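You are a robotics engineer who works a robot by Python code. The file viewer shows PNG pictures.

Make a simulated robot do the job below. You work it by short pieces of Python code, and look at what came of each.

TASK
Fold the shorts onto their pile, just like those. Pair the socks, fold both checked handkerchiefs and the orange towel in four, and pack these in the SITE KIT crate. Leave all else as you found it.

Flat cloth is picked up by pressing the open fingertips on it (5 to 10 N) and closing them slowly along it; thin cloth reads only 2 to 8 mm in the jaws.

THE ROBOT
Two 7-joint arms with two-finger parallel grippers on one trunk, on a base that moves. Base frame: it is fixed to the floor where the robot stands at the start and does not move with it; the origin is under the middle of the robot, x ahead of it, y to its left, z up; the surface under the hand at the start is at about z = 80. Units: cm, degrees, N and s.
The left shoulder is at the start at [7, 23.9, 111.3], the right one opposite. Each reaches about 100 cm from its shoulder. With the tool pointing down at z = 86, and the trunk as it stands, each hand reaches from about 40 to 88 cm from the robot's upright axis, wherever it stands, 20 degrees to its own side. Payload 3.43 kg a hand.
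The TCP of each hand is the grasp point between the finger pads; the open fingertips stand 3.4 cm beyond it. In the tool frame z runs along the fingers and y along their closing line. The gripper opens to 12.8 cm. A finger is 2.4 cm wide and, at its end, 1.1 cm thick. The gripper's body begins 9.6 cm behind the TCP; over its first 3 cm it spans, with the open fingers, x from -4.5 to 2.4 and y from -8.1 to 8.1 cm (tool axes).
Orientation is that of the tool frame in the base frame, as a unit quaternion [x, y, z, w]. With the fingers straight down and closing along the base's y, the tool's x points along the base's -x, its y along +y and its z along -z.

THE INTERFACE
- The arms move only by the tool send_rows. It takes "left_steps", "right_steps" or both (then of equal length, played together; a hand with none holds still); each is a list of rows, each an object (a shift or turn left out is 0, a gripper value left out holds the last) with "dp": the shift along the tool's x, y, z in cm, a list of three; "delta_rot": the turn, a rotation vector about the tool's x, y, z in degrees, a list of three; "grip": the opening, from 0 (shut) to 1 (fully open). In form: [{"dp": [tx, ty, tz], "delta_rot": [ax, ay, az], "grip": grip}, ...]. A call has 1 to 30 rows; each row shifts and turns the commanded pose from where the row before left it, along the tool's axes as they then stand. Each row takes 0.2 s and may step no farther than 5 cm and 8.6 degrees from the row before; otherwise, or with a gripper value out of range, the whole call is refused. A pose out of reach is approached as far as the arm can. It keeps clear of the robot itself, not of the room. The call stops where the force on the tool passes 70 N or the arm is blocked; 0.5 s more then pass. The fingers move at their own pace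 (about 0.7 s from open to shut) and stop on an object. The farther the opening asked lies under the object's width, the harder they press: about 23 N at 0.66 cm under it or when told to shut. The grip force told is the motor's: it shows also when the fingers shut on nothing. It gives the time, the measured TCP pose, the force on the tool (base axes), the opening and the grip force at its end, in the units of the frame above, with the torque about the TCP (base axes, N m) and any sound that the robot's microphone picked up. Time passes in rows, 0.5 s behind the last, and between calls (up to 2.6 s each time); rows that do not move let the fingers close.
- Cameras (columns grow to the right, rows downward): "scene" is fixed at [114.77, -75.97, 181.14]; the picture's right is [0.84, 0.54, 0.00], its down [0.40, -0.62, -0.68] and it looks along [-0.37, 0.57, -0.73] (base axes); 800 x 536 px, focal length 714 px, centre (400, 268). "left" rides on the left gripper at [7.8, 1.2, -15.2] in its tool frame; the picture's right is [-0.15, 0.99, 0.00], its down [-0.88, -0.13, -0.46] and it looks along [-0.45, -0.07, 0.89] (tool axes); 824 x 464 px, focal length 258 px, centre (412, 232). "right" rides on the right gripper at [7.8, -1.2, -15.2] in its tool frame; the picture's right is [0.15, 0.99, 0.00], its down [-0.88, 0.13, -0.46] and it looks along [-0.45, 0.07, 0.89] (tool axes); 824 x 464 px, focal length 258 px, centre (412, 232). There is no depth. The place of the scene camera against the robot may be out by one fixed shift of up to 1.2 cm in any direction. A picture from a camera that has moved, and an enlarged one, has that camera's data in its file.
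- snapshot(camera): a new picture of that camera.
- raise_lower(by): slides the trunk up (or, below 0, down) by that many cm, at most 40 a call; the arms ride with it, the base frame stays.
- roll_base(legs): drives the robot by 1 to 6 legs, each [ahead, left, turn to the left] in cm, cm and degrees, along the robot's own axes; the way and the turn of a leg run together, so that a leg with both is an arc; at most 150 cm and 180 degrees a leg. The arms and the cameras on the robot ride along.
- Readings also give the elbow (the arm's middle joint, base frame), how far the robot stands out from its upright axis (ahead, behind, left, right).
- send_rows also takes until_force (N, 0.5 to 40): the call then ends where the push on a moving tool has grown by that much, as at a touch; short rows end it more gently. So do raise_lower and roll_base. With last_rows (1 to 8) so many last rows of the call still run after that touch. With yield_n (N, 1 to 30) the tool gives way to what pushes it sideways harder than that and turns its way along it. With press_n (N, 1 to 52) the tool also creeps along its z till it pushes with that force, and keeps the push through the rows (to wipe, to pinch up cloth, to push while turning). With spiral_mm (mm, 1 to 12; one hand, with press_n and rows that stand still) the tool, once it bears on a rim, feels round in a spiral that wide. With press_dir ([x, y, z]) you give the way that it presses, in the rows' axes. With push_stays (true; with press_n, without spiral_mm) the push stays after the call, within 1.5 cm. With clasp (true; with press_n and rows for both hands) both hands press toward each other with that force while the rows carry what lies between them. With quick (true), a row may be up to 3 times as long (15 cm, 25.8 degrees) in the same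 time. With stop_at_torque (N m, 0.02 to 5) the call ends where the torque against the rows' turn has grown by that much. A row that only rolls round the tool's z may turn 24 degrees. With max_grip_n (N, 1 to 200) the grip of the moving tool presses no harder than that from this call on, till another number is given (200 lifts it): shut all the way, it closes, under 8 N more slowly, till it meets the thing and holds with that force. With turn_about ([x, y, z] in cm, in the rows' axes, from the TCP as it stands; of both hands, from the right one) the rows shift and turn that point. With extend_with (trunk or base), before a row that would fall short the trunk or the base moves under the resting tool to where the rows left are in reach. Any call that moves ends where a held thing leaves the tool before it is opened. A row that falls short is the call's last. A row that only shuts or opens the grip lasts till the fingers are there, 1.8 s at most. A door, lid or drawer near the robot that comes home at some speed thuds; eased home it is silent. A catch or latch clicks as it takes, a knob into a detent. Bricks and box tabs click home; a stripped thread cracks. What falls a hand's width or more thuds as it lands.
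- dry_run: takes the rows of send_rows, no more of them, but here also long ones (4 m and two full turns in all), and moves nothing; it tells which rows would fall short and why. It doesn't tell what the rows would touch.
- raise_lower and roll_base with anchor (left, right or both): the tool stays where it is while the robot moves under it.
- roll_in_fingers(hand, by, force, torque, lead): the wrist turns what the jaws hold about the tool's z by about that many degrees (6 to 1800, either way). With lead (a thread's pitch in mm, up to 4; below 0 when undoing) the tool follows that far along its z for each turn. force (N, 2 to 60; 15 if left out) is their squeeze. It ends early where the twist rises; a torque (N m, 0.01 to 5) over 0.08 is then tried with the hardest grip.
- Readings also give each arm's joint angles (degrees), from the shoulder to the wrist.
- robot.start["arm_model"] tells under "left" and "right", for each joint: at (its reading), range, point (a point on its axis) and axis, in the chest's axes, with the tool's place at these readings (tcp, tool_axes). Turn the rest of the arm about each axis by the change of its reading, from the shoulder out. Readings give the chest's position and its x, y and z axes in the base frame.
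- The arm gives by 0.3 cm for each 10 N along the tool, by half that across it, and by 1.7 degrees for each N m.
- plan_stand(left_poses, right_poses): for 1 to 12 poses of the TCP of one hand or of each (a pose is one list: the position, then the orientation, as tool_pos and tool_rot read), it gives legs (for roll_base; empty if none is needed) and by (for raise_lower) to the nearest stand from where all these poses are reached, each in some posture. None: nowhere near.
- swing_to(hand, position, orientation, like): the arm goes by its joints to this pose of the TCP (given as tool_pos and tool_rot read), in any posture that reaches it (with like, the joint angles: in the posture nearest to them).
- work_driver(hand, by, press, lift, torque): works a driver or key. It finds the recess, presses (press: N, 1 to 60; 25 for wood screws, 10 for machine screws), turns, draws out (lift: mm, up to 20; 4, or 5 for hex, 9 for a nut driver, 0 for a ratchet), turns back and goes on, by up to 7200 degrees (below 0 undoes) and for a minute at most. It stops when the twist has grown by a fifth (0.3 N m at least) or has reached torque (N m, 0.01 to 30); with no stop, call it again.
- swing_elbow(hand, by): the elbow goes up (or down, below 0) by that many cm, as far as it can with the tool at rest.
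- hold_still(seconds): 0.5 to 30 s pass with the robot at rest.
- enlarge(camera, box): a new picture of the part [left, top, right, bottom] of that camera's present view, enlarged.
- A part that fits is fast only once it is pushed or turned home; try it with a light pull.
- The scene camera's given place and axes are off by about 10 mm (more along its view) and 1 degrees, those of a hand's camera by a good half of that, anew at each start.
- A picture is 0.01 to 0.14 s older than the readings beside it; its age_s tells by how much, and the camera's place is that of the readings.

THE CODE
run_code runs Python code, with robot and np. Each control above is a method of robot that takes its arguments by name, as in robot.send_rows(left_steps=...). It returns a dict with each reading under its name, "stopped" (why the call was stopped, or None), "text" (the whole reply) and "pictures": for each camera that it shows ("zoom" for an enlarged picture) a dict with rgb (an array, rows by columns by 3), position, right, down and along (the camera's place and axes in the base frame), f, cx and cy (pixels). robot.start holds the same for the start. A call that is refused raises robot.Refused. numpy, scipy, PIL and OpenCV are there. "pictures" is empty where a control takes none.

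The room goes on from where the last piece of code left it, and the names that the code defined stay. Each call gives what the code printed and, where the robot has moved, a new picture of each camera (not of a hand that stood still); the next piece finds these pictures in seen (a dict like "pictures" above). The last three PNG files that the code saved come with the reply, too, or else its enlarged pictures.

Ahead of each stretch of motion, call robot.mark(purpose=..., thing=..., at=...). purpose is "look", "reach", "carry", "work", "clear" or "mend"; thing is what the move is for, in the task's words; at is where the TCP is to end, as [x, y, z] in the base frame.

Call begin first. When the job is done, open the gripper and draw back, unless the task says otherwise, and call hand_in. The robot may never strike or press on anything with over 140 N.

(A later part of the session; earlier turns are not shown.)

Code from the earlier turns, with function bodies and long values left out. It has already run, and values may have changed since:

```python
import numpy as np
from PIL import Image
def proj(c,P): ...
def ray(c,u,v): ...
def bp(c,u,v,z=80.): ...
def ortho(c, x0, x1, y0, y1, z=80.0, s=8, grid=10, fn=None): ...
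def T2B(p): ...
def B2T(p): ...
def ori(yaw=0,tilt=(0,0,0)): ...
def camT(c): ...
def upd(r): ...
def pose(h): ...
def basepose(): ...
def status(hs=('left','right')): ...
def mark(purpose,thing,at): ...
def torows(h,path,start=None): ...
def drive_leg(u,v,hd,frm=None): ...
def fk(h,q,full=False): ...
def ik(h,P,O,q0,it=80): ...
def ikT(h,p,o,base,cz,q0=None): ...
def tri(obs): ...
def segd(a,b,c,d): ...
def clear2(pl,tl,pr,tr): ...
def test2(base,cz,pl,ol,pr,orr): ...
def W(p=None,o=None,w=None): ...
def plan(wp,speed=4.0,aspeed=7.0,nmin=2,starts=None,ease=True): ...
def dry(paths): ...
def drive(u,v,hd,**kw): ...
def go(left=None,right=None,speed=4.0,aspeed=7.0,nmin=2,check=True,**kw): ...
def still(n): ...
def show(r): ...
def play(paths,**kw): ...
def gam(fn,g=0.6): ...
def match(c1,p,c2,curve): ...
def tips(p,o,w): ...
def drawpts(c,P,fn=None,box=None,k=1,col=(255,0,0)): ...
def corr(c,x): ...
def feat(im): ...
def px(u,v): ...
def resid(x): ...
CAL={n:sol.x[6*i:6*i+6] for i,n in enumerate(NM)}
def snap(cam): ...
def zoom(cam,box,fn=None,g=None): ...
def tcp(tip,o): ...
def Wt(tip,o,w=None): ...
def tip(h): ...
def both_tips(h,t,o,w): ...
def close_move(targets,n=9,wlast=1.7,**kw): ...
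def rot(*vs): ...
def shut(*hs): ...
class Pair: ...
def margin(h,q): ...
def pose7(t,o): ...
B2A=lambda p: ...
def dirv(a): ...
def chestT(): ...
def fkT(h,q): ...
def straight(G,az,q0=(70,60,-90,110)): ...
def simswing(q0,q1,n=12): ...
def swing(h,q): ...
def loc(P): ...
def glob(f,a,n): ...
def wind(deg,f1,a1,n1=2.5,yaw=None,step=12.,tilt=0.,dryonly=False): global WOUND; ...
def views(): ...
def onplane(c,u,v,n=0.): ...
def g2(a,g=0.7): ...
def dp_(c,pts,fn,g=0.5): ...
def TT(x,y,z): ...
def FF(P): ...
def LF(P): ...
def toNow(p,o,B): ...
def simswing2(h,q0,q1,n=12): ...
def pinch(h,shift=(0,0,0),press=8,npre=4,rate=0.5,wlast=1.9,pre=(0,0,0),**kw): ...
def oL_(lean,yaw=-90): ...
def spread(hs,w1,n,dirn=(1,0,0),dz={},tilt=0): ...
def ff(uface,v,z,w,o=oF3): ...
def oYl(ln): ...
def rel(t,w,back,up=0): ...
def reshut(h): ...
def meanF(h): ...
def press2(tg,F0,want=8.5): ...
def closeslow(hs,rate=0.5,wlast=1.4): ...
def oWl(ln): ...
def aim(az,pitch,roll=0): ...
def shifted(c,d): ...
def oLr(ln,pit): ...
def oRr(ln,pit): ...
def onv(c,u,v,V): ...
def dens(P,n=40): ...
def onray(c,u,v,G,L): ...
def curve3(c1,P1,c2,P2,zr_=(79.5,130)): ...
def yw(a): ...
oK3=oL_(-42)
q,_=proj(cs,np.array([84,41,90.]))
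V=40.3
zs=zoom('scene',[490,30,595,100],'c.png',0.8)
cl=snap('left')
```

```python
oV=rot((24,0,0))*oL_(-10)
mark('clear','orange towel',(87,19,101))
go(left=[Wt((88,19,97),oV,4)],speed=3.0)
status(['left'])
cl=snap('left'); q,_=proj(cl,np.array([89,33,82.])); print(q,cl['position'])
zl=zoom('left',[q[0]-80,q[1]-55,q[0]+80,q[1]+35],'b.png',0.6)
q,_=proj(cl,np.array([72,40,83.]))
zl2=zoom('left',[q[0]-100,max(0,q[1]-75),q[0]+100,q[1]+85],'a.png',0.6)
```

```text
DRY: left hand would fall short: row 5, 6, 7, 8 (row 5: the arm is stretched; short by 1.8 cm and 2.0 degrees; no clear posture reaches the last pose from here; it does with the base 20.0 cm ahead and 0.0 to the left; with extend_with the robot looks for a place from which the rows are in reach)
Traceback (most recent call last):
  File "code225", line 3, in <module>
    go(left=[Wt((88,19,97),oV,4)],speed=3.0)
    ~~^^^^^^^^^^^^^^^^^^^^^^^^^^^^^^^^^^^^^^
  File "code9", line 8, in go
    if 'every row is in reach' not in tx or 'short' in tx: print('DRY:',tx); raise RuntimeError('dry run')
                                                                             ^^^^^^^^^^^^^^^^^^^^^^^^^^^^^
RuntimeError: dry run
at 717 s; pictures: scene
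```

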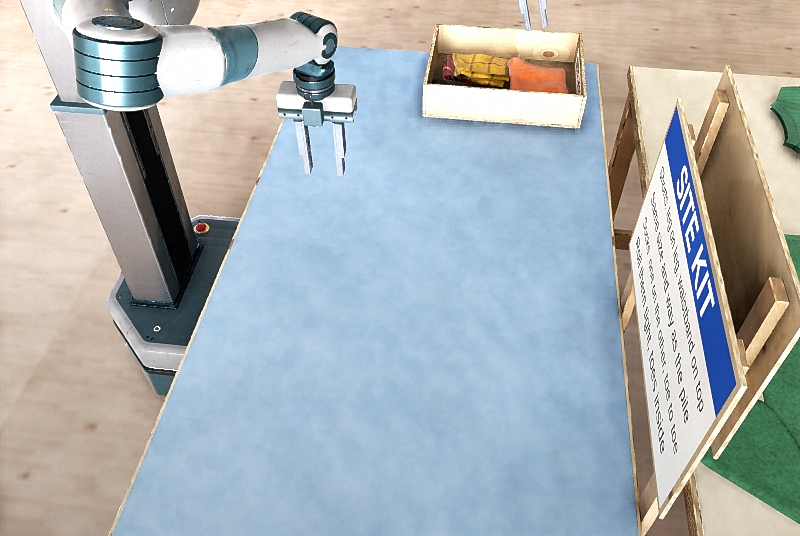

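```python
oV=rot((22,0,0))*oL_(-24)
mark('clear','orange towel',(84,19,101))
go(left=[Wt((85,19,98),oV,4)],speed=3.0)
status(['left'])
cl=snap('left'); q,_=proj(cl,np.array([89,33,82.])); print(q,cl['position'])
zl=zoom('left',[q[0]-72,max(0,q[1]-50),q[0]+72,q[1]+31],'b.png',0.6)
q,_=proj(cl,np.array([72,38,83.]))
zl2=zoom('left',[q[0]-100,max(0,q[1]-75),q[0]+100,q[1]+85],'a.png',0.6)
```

```text
left p [ 83.66  17.79 100.74] z [ 0.41  0.34 -0.85] y [ 0.91 -0.15  0.38] open 4.0 gf 0.0 F [-0.1  1.3 -0.1] q [90.0, -4.1, -104.4, 44.3, 67.7, -80.1, -41.2] elb [ 49.  32. 126.]
base [-0.7 14.3  0.1] chest z 127.11 t 720.2 stopped None
[373.52239677 109.15852151] [ 78.37871666  19.21732523 116.57201488]
at 720 s; pictures: scene, left, b.png, a.png
```

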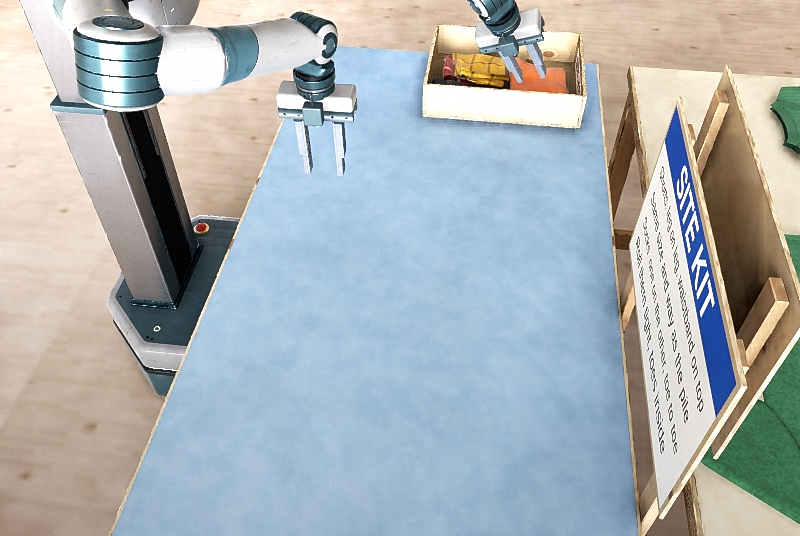

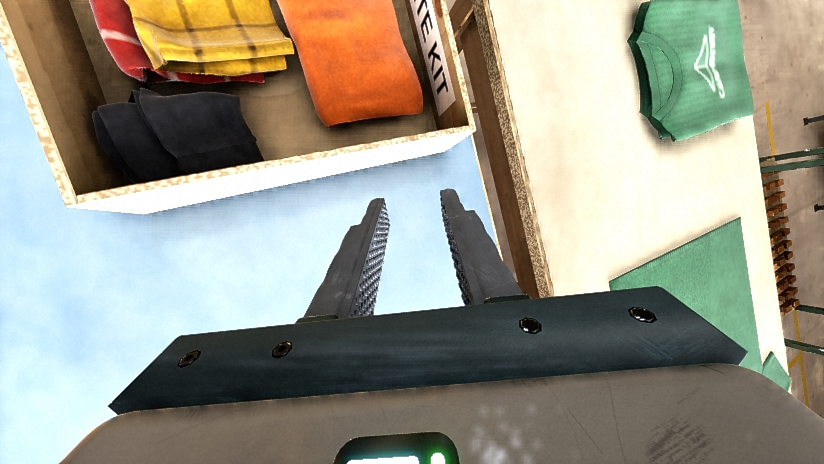

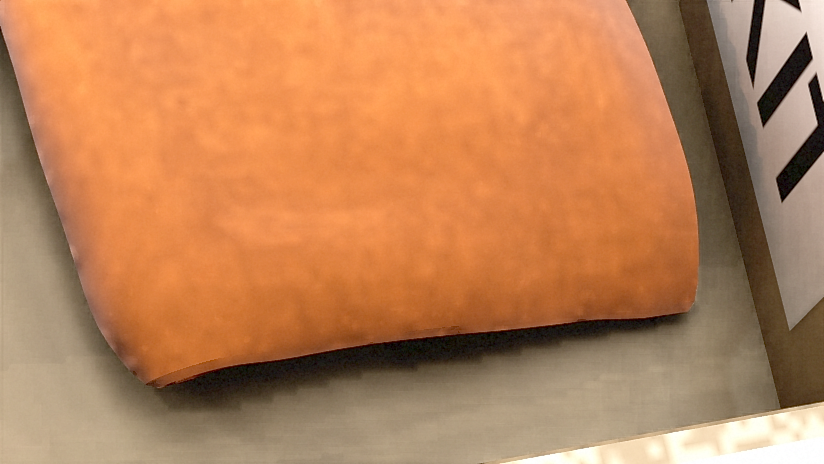

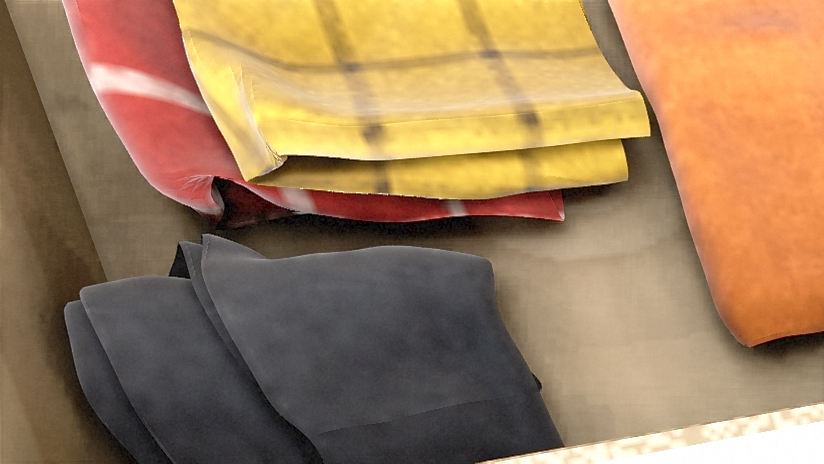

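```python
zL=zoom('left',[262,0,442,135]); zS=zoom('scene',[500,45,580,99])
from scipy.ndimage import gaussian_filter as gf
def sweep(c1,c2,u0,u1,v0,v1,zs_,s=8,hp=0.6,lp=0.12,win=1.3):
    S=[]
    for z in zs_:
        A=[]
        for c in (c1,c2):
            im=ortho(c,u0,u1,v0,v1,z,s,0).astype(float); g=np.log(im[...,1]+im[...,0]*0.3+10); g=gf(g,lp*s)-gf(g,hp*s); A.append(g/np.sqrt(gf(g*g,0.8*s)+1e-6))
        S.append(gf(A[0]*A[1],win*s)/np.sqrt(gf(A[0]**2,win*s)*gf(A[1]**2,win*s)))
    S=np.array(S); return np.array(zs_)[S.argmax(0)],S.max(0)
H,Q=sweep(zL,zS,80,98,30,52,np.arange(81,86.5,0.1))
vs=[49,47,45,43,41,39]
print('v',vs)
for u in (95,93,91,89,87,85,83):
    print(u,['%.1f(%.1f)'%(H[int((98-u)*8),int((52-v)*8)],Q[int((98-u)*8),int((52-v)*8)]) for v in vs])
Image.fromarray(g2(zL['rgb'],0.9)).save('a.png')
```

```text
v [49, 47, 45, 43, 41, 39]
95 ['84.5(0.0)', '85.0(0.1)', '82.3(0.3)', '82.8(0.7)', '83.0(0.8)', '83.1(0.7)']
93 ['84.7(0.0)', '85.0(0.2)', '85.0(0.5)', '85.1(0.4)', '83.7(0.3)', '84.1(0.3)']
91 ['84.6(0.0)', '84.9(0.2)', '85.0(0.4)', '85.1(0.3)', '83.9(0.3)', '81.0(0.3)']
89 ['82.7(0.0)', '82.8(0.1)', '81.1(0.1)', '83.8(0.1)', '83.9(0.3)', '84.2(0.2)']
87 ['82.7(0.1)', '82.9(0.2)', '82.9(0.2)', '82.1(0.2)', '83.5(0.2)', '84.0(0.3)']
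85 ['82.7(0.0)', '82.9(0.1)', '82.9(0.1)', '86.4(0.1)', '82.0(0.1)', '83.9(0.2)']
83 ['82.6(0.0)', '81.9(0.1)', '81.6(0.2)', '81.0(0.3)', '81.8(0.4)', '82.8(0.5)']
at 720 s; pictures: a.png
```

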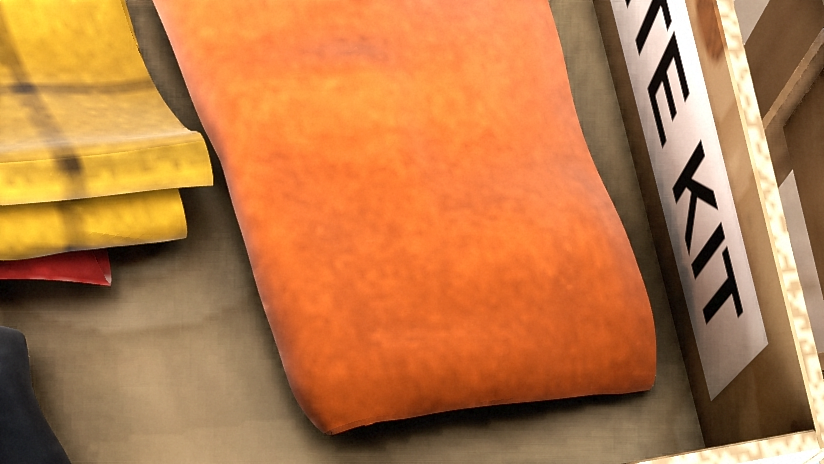

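```python
oP=oL_(-22)
mark('reach','orange towel',(89,38,96))
go(left=[Wt((87,30,97),rot((8,0,0))*oP,2),Wt((89,36.5,93),oP,0.0)],speed=2.5)
status(['left'])
cl=snap('left'); q,_=proj(cl,np.array([89,41,83.])); print(q,cl['position'])
zL2=zoom('left',[q[0]-135,max(0,q[1]-110),q[0]+135,q[1]+95],'b.png',0.8)
H,Q=sweep(zL,zL2,80,98,30,52,np.arange(81,86.5,0.1),s=10,hp=0.5,lp=0.1,win=0.8)
vs=[45,43,41,39,37,35,33]
print('v',vs)
for u in (95.5,94.5,93,91,89,87,85,83):
    print(u,['%.1f(%.1f)'%(H[int((98-u)*10),int((52-v)*10)],Q[int((98-u)*10),int((52-v)*10)]) for v in vs])
H2,Q2=sweep(zS,zL2,80,98,30,52,np.arange(81,86.5,0.1))
vs=[49,47,45,43,41,39]
print('v',vs)
for u in (94.5,93,91,89,87,85,83):
    print(u,['%.1f(%.1f)'%(H2[int((98-u)*8),int((52-v)*8)],Q2[int((98-u)*8),int((52-v)*8)]) for v in vs])
```

```text
left p [87.75 36.57 96.26] z [ 0.38 -0.   -0.93] y [ 0.93 -0.    0.38] open 0.0 gf 18.3 F [ 0.5 -1.1 -1. ] q [85.0, 19.5, -95.4, 47.8, 79.5, -62.1, -58.0] elb [ 47.  50. 123.]
base [-0.7 14.3  0.1] chest z 127.21 t 722.6 stopped None
[370.60711491 139.63738047] [ 82.94825504  43.90392865 110.53384443]
code227:9: RuntimeWarning: invalid value encountered in divide
  S.append(gf(A[0]*A[1],win*s)/np.sqrt(gf(A[0]**2,win*s)*gf(A[1]**2,win*s)))
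v [45, 43, 41, 39, 37, 35, 33]
95.5 ['81.2(0.8)', '82.2(0.9)', '82.1(0.9)', '82.3(0.9)', '82.5(0.9)', '83.1(0.9)', '83.0(0.7)']
94.5 ['82.2(0.4)', '83.1(0.8)', '82.9(0.8)', '82.9(0.7)', '83.2(0.7)', '83.7(0.7)', '83.8(0.5)']
93 ['84.6(0.2)', '84.7(0.4)', '83.3(0.6)', '83.6(0.3)', '83.7(0.4)', '85.7(0.4)', '86.4(0.3)']
91 ['85.2(0.2)', '83.6(0.4)', '83.5(0.6)', '83.7(0.5)', '83.9(0.7)', '85.0(0.3)', '86.4(0.3)']
89 ['83.1(0.3)', '83.8(0.5)', '83.6(0.6)', '83.7(0.6)', '83.9(0.7)', '83.8(0.7)', '83.8(0.4)']
87 ['86.4(0.3)', '84.0(0.5)', '83.8(0.7)', '83.7(0.6)', '83.6(0.6)', '83.7(0.6)', '83.8(0.5)']
85 ['86.4(0.3)', '83.9(0.6)', '83.6(0.5)', '83.4(0.5)', '83.6(0.6)', '83.6(0.5)', '83.3(0.4)']
83 ['83.7(0.4)', '83.6(0.5)', '83.5(0.7)', '83.5(0.8)', '83.5(0.7)', '82.1(0.5)', '82.6(0.3)']
v [49, 47, 45, 43, 41, 39]
94.5 ['83.5(0.5)', '83.4(0.6)', '83.2(0.7)', '83.1(0.7)', '83.4(0.7)', '84.3(0.5)']
93 ['83.5(0.5)', '83.4(0.3)', '83.7(0.3)', '83.7(0.4)', '82.2(0.4)', '84.6(0.4)']
91 ['83.5(0.4)', '85.1(0.1)', '86.4(0.1)', '81.3(0.2)', '82.2(0.3)', '85.0(0.4)']
89 ['85.0(0.2)', '84.4(0.1)', '84.5(0.2)', '81.0(0.2)', '81.0(0.2)', '85.0(0.3)']
87 ['82.3(0.3)', '81.0(0.1)', '84.9(0.2)', '81.0(0.4)', '81.1(0.3)', '83.9(0.2)']
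85 ['83.4(0.2)', '82.7(0.3)', '82.8(0.2)', '85.3(0.2)', '81.1(0.3)', '81.2(0.2)']
83 ['83.9(0.2)', '81.9(0.3)', '82.7(0.3)', '82.9(0.3)', '82.5(0.5)', '82.7(0.5)']
at 723 s; pictures: scene, left, b.png
```

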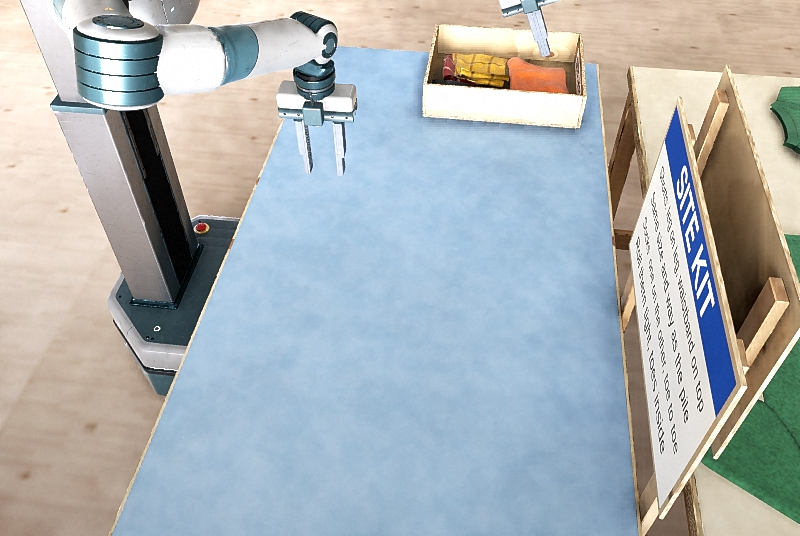

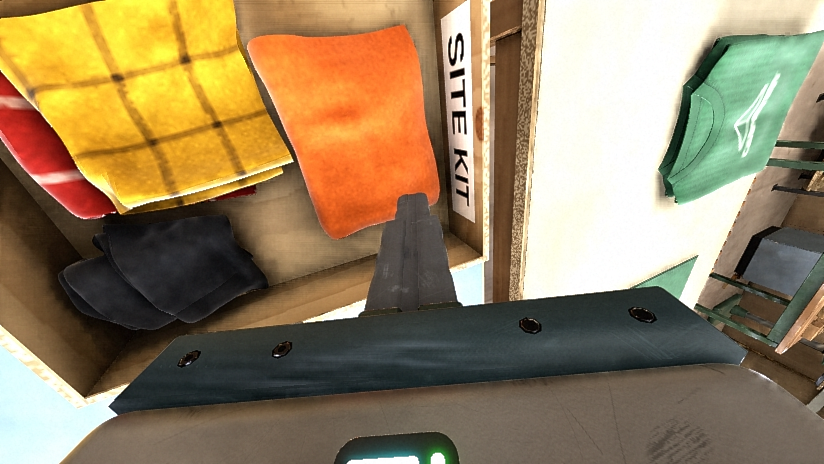

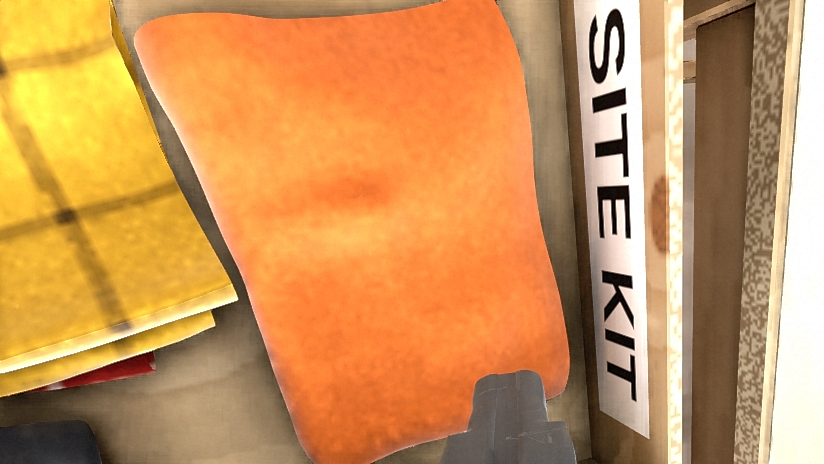

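```python
ref=ortho(cl,76,100,26,56,83.0,16,2); zSref=zoom('scene',[490,35,595,105])
def edge2tip(e): return np.array(e,float)+np.array([1.02,0,0.41])
mark('work','orange towel',(83,38.6,86.5))
go(left=[Wt(edge2tip((85,38.6,86.5)),oP),Wt(edge2tip((84.8,38.6,84.2)),oP)],speed=2.0)
F0=meanF('left')
go(left=[Wt(edge2tip((84.7,38.6,83.0)),oP)],speed=0.6)
print('push',(meanF('left')-F0).round(1),tip('left').round(2))
cl=snap('left'); Image.fromarray(g2(cl['rgb'],0.8)).save('b.png')
zs=zoom('scene',[490,35,595,105],'c.png',0.8)
```

```text
push [ 0.1 -0.6 -0.1] [85.82 38.56 83.38]
at 726 s; pictures: scene, left, b.png, c.png
```

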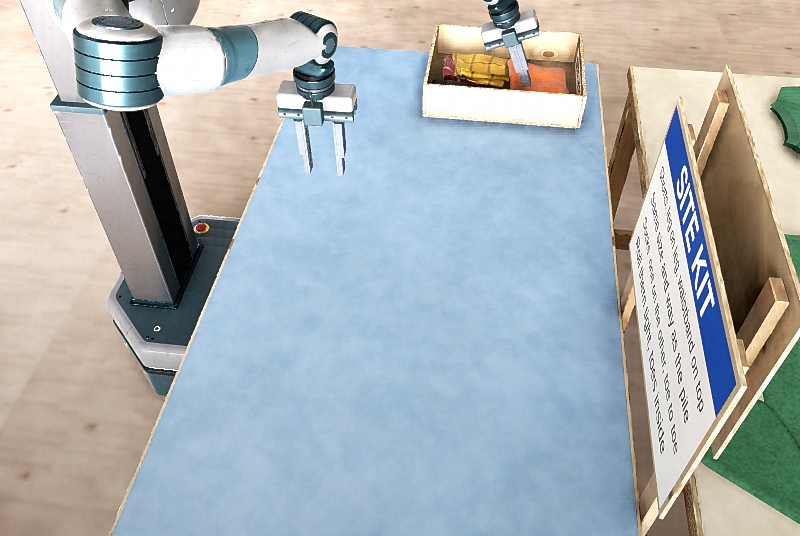

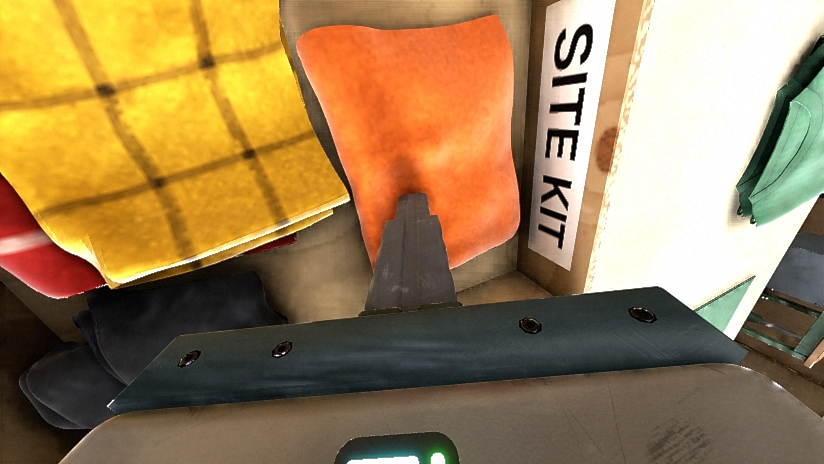

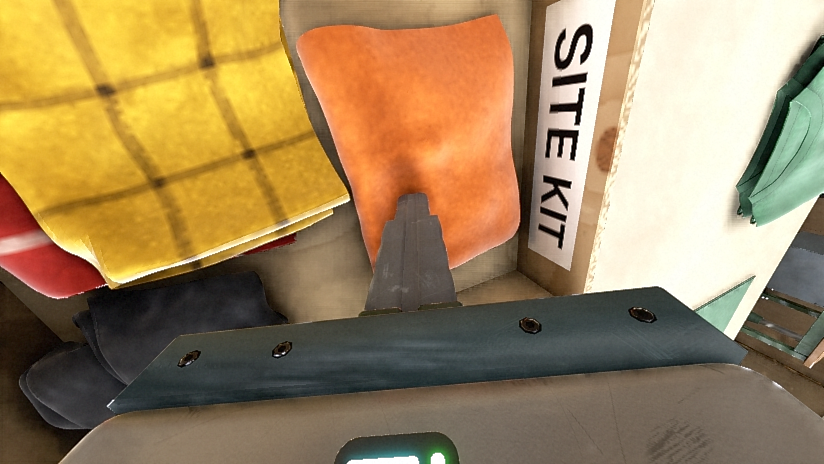

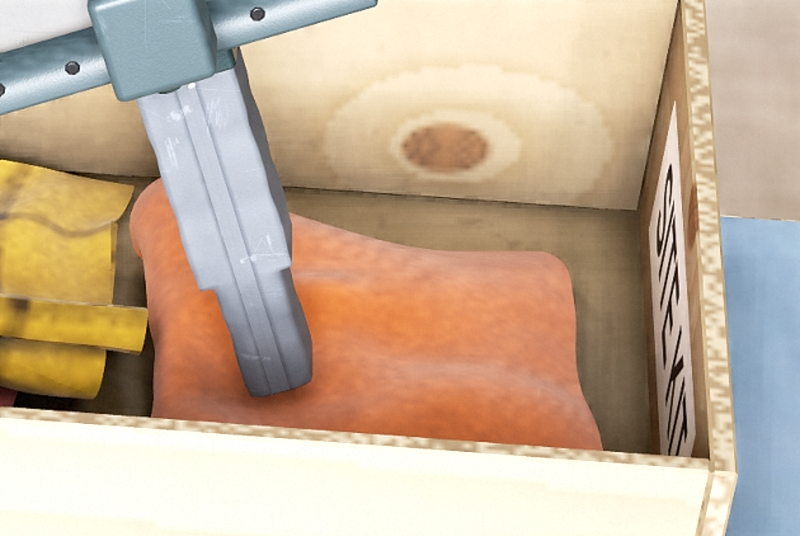

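```python
go(left=[Wt(edge2tip((84.7,38.6,82.55)),oP),Wt(edge2tip((83.3,38.6,82.5)),oP)],speed=0.45)
print('push',(meanF('left')-F0).round(1),tip('left').round(2))
cl=snap('left'); Image.fromarray(g2(cl['rgb'],0.8)).save('b.png')
zs=zoom('scene',[490,35,595,105],'c.png',0.8)
Image.fromarray(np.hstack([ref,ortho(cl,76,100,26,56,83.0,16,2)])).save('a.png')
```

```text
push [0.8 0.1 0.2] [84.36 38.61 82.97]
at 728 s; pictures: scene, left, b.png, c.png, a.png
```

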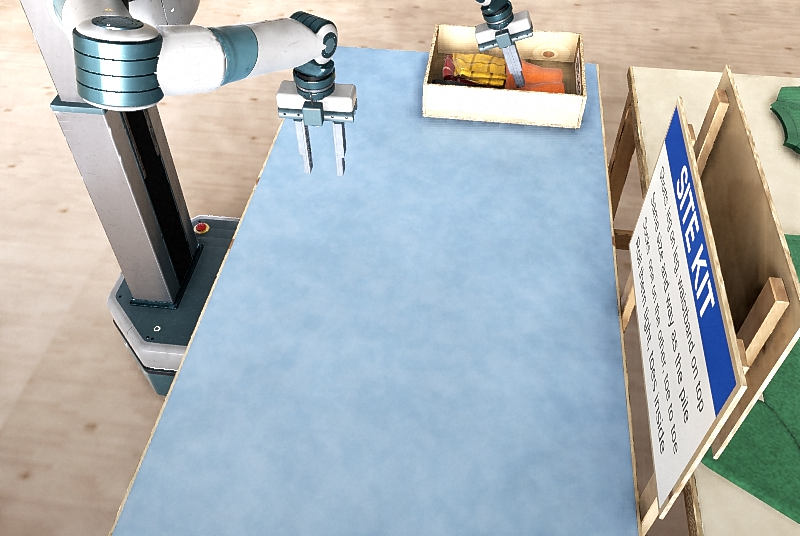

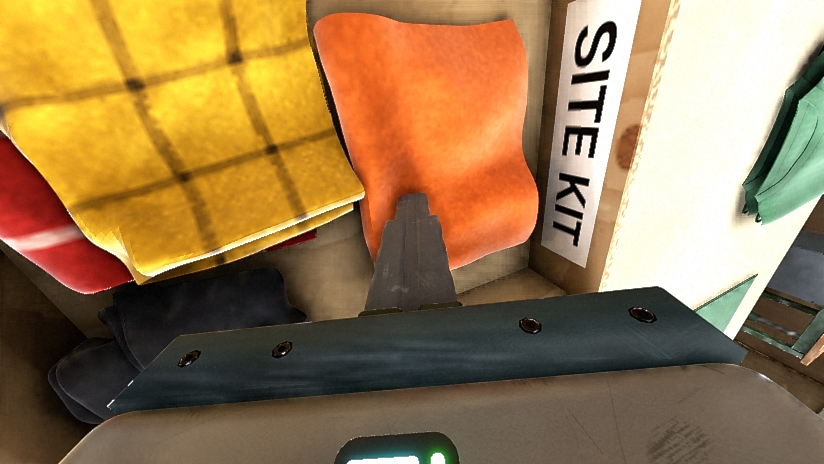

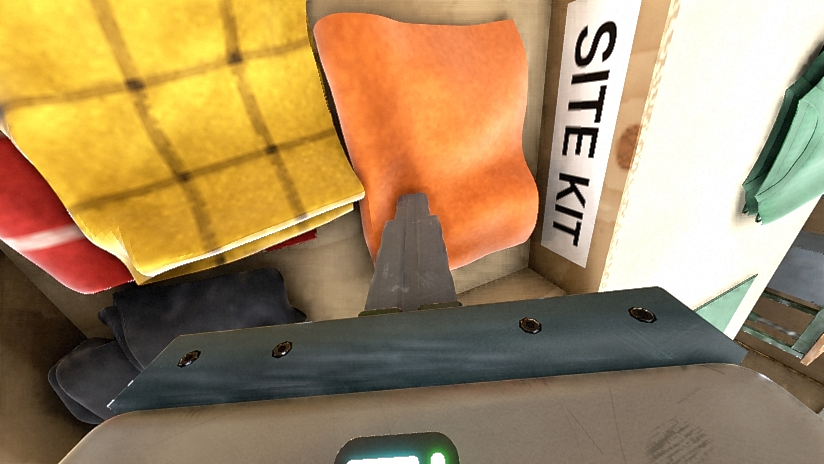

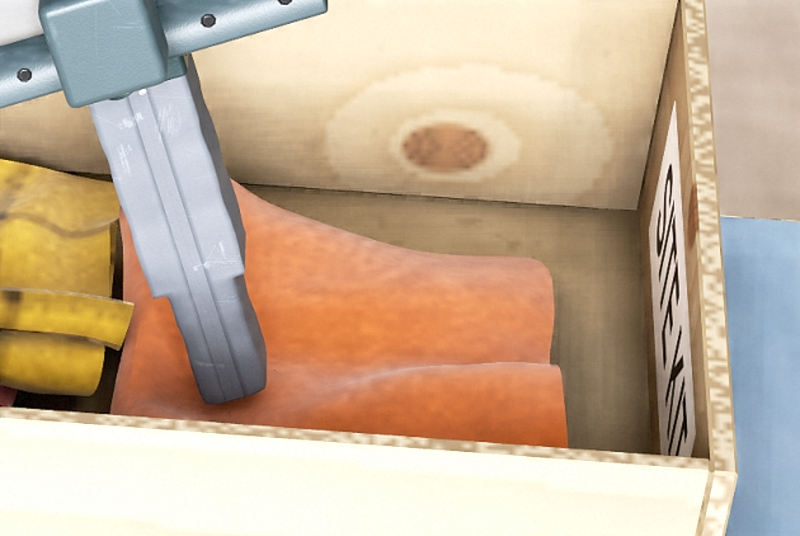

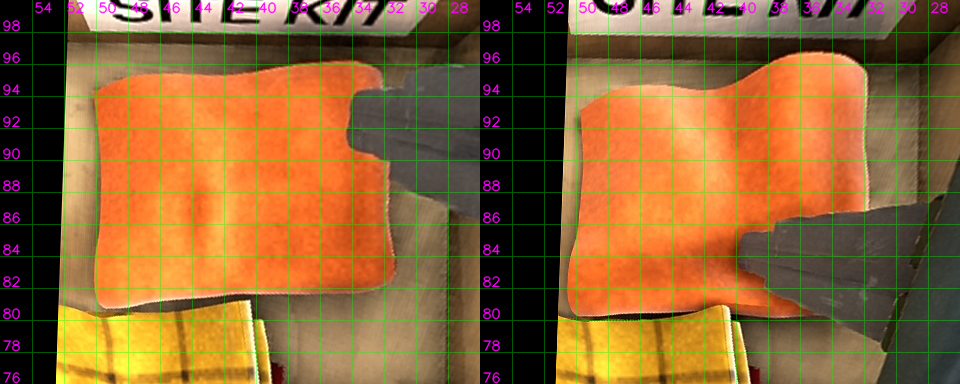

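```python
go(left=[Wt(edge2tip((85.2,38.6,82.5)),oP)],speed=0.5)
go(left=[Wt(edge2tip((85.6,38.9,85.3)),oP),Wt(edge2tip((90,42,86.3)),oP),Wt(edge2tip((93.2,43.5,85.0)),oP)],speed=1.6)
cl=snap('left'); zs=zoom('scene',[490,35,595,105],'c.png',0.8)
Image.fromarray(np.hstack([ref,ortho(cl,76,100,26,56,83.0,16,2)])).save('a.png')
status(['left'])
```

```text
DRY: left hand would fall short: row 7, 8, 9 (row 7: the arm is stretched; short by 0.8 cm and 0.0 degrees; no clear posture reaches the last pose from here; it does with the base 10.0 cm ahead and 0.0 to the left; with extend_with the robot looks for a place from which the rows are in reach)
Traceback (most recent call last):
  File "code231", line 2, in <module>
    go(left=[Wt(edge2tip((85.6,38.9,85.3)),oP),Wt(edge2tip((90,42,86.3)),oP),Wt(edge2tip((93.2,43.5,85.0)),oP)],speed=1.6)
    ~~^^^^^^^^^^^^^^^^^^^^^^^^^^^^^^^^^^^^^^^^^^^^^^^^^^^^^^^^^^^^^^^^^^^^^^^^^^^^^^^^^^^^^^^^^^^^^^^^^^^^^^^^^^^^^^^^^^^^
  File "code9", line 8, in go
    if 'every row is in reach' not in tx or 'short' in tx: print('DRY:',tx); raise RuntimeError('dry run')
                                                                             ^^^^^^^^^^^^^^^^^^^^^^^^^^^^^
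RuntimeError: dry run
at 729 s; pictures: scene, left
```

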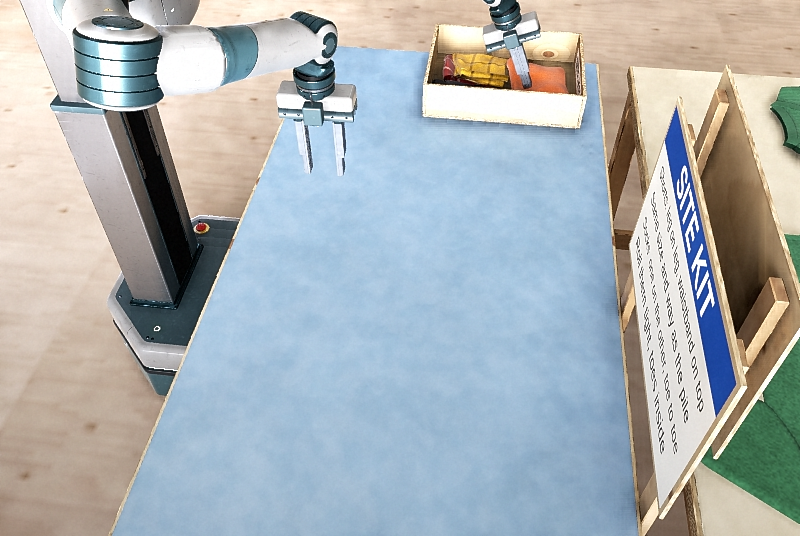

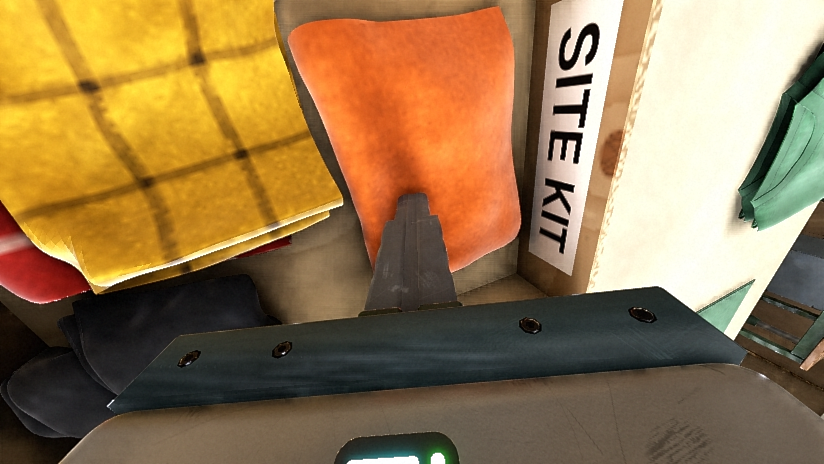

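```python
oP2=oL_(-34)
def e2t(e): return np.array(e,float)+np.array([0.91,0,0.61])
go(left=[Wt(edge2tip((85.6,38.9,85.3)),oP),Wt(e2t((90,41.5,86.3)),oL_(-30)),Wt(e2t((93.6,43,85.0)),oP2)],speed=1.6)
cl=snap('left'); zs=zoom('scene',[490,35,595,105],'c.png',0.8)
Image.fromarray(np.hstack([ref,ortho(cl,76,100,26,56,82.6,16,2)])).save('a.png')
status(['left'])
```

```text
left p [92.59 43.04 88.43] z [ 0.56  0.01 -0.83] y [ 0.83 -0.    0.56] open 0.0 gf 18.3 F [ 0.5  0.1 -0.9] q [76.4, 17.9, -93.3, 32.8, 76.0, -42.8, -67.5] elb [ 47.  48. 117.]
base [-0.7 14.3  0.1] chest z 127.07 t 732.1 stopped None
at 732 s; pictures: scene, left, c.png, a.png
```

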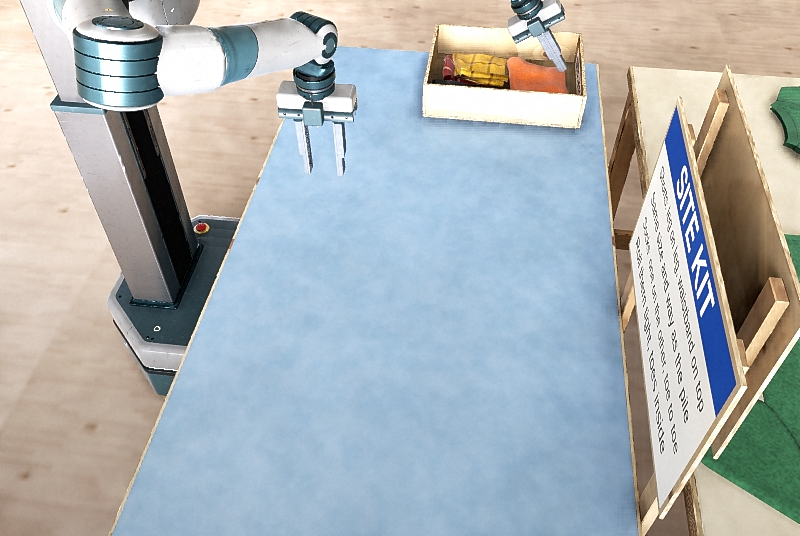

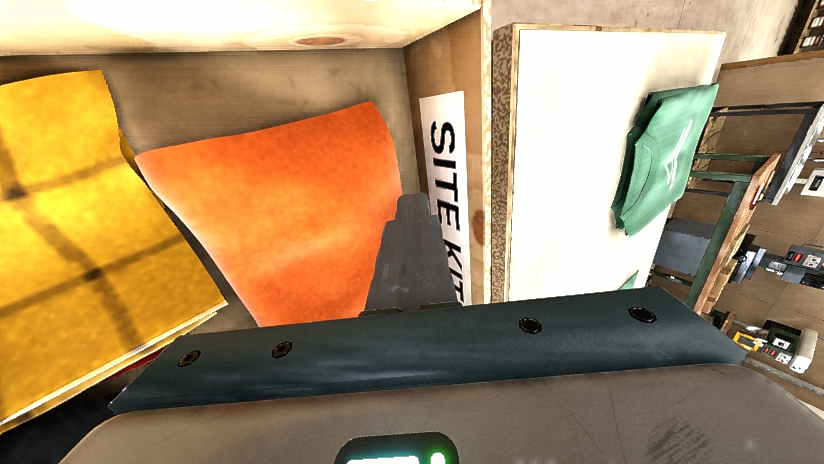

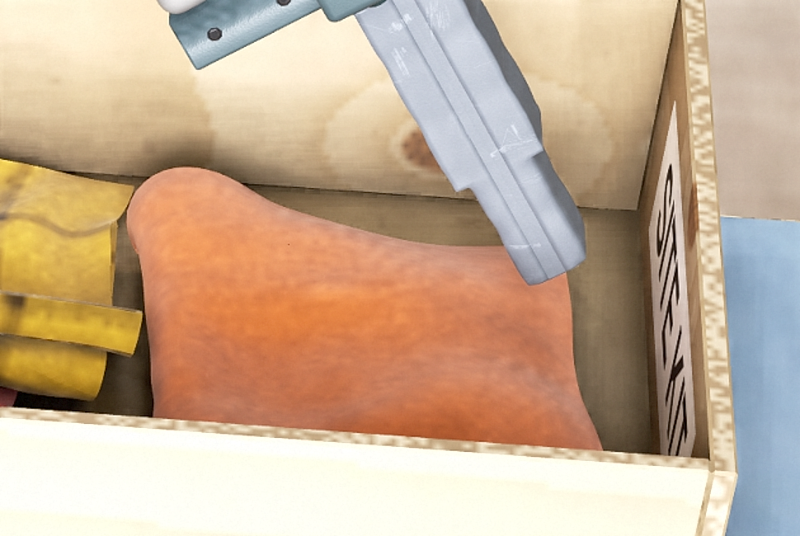

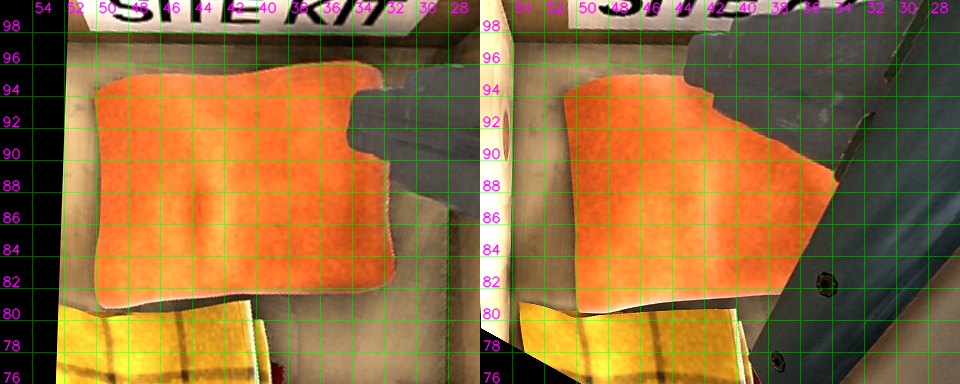

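```python
F0=meanF('left')
go(left=[Wt(e2t((93.6,43,81.4)),oP2)],speed=0.3,until_force=3.5)
print('push',(meanF('left')-F0).round(1),'edge',(tip('left')-[0.91,0,0.61]).round(2))
cl=snap('left'); zs=zoom('scene',[490,35,595,105],'c.png',0.8)
```

```text
NOTE ["stopped in row 13 (left hand): the force on the tool changed by as much as was asked; the commanded pose now lies on the row's line, as far along as the tool got"]
STOPPED stopped in row 13 (left hand): the force on the tool changed by as much as was asked; the commanded pose now lies on the row's line, as far along as the tool got
push [-0.4 -1.2  3.8] edge [93.64 43.03 82.1 ]
at 735 s; pictures: scene, left, c.png
```

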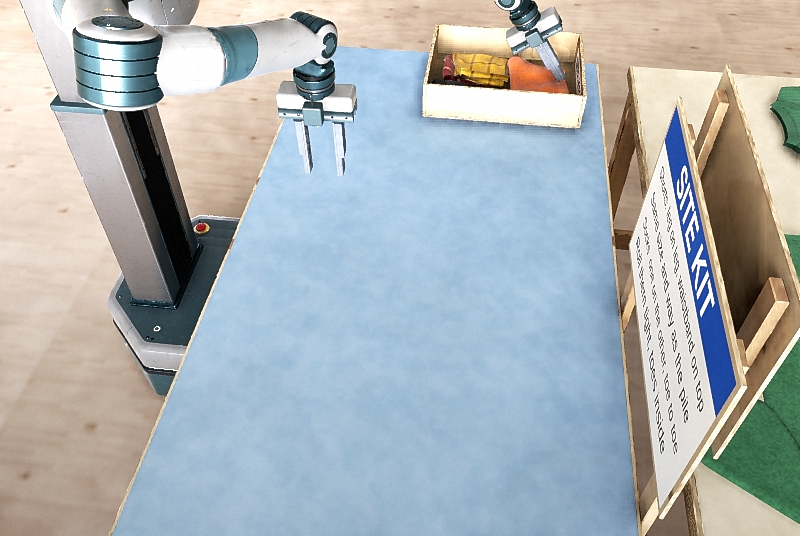

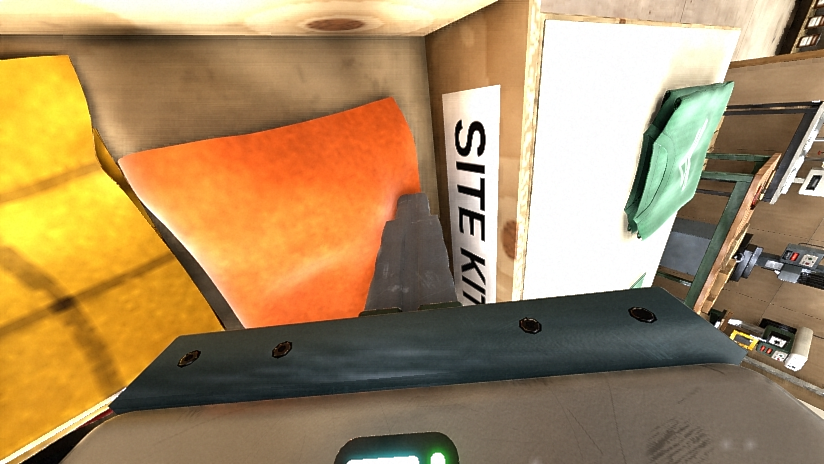

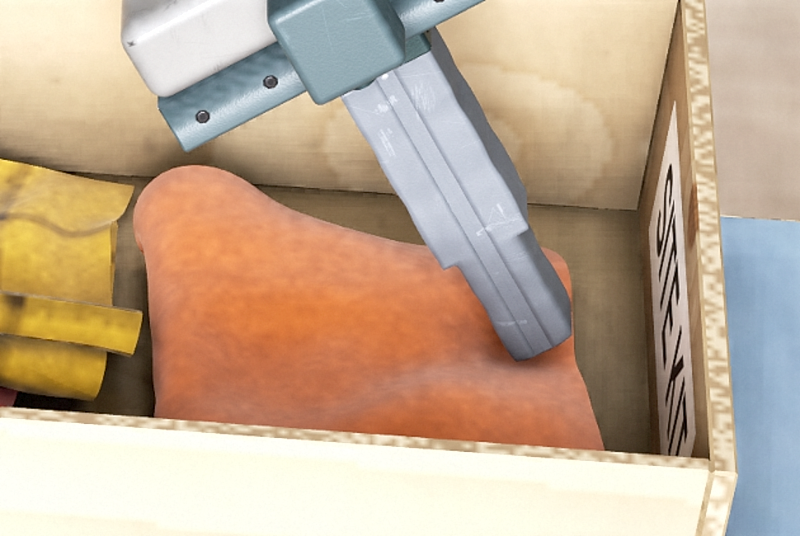

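```python
mark('clear','orange towel',(78,33,106))
go(left=[Wt(e2t((93.0,43,86)),oP2,0),Wt((89,39,95),oL_(-24),2.5),Wt((80,31,101),oL_(-10),7)],speed=2.6)
status(['left'])
cl=snap('left'); a=ortho(cl,58,102,22,60,82.6,16,5,'a.png')
zs=zoom('scene',[415,15,600,139],'c.png',0.85)
```

```text
left p [ 79.42  31.01 104.35] z [ 0.17  0.   -0.99] y [0.99 0.   0.17] open 6.98 gf 0.0 F [-0.9 -1.9 -0.3] q [92.0, 21.1, -92.9, 62.3, 85.9, -81.3, -48.2] elb [ 47.  51. 128.]
base [-0.7 14.3  0.1] chest z 127.11 t 739.1 stopped None
at 739 s; pictures: scene, left, a.png, c.png
```

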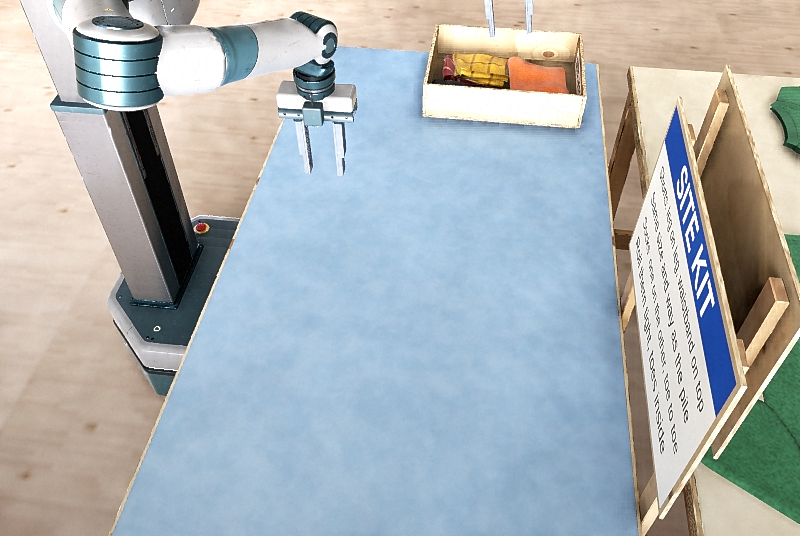

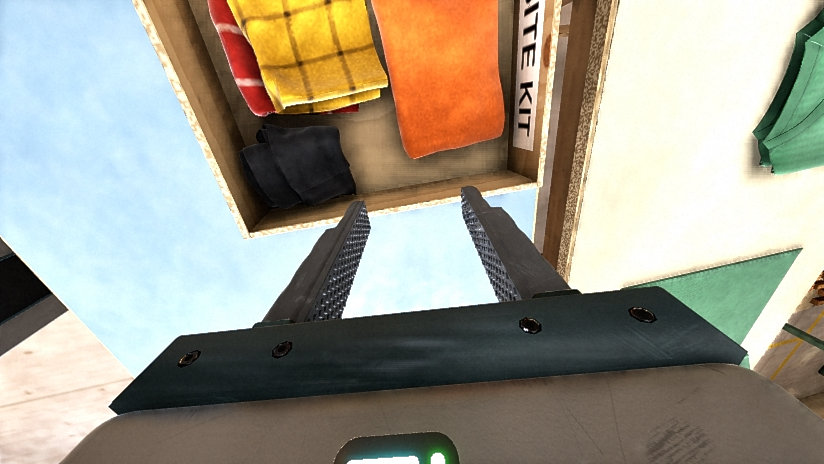

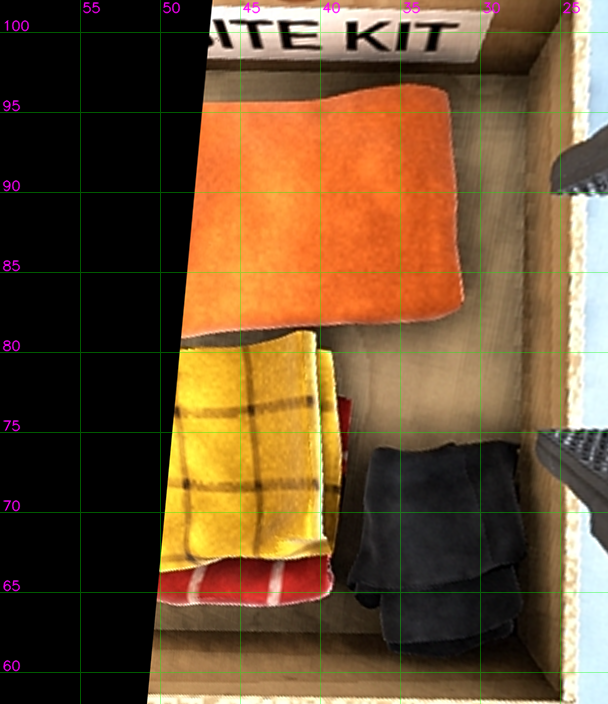

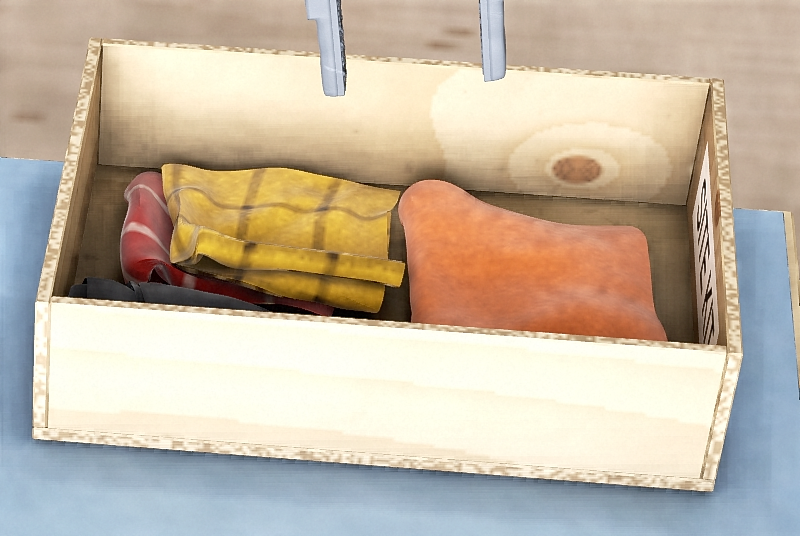

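```python
mark('clear','SITE KIT crate',(46,30,104))
go(left=[Wt((46,30,101),oL_(0),7)],speed=3.5)
status()
cs=snap('scene')
c0=corr(camT(robot.start['pictures']['scene']),CAL['scene'])
Image.fromarray(np.vstack([c0['rgb'],cs['rgb']])).save('a.png')
zs=zoom('scene',[415,15,600,139],'c.png',0.85)
```

```text
left p [ 45.95  30.12 104.4 ] z [ 0. -0. -1.] y [1. 0. 0.] open 6.98 gf 0.0 F [-0.4 -2.2  0.1] q [94.9, 40.5, -93.2, 128.4, 92.4, -87.5, -2.2] elb [ 41.  64. 129.]
right p [ 46.61 -17.91 101.42] z [ 0.  0. -1.] y [ 1. -0.  0.] open 4.93 gf 0.0 F [-0.9 -0.1  0. ] q [116.6, 59.3, -126.5, 127.0, -87.3, 71.2, -26.8] elb [ 29. -45. 136.]
base [-0.7 14.3  0.1] chest z 126.58 t 741.8 stopped None
at 742 s; pictures: scene, left, a.png, c.png
```

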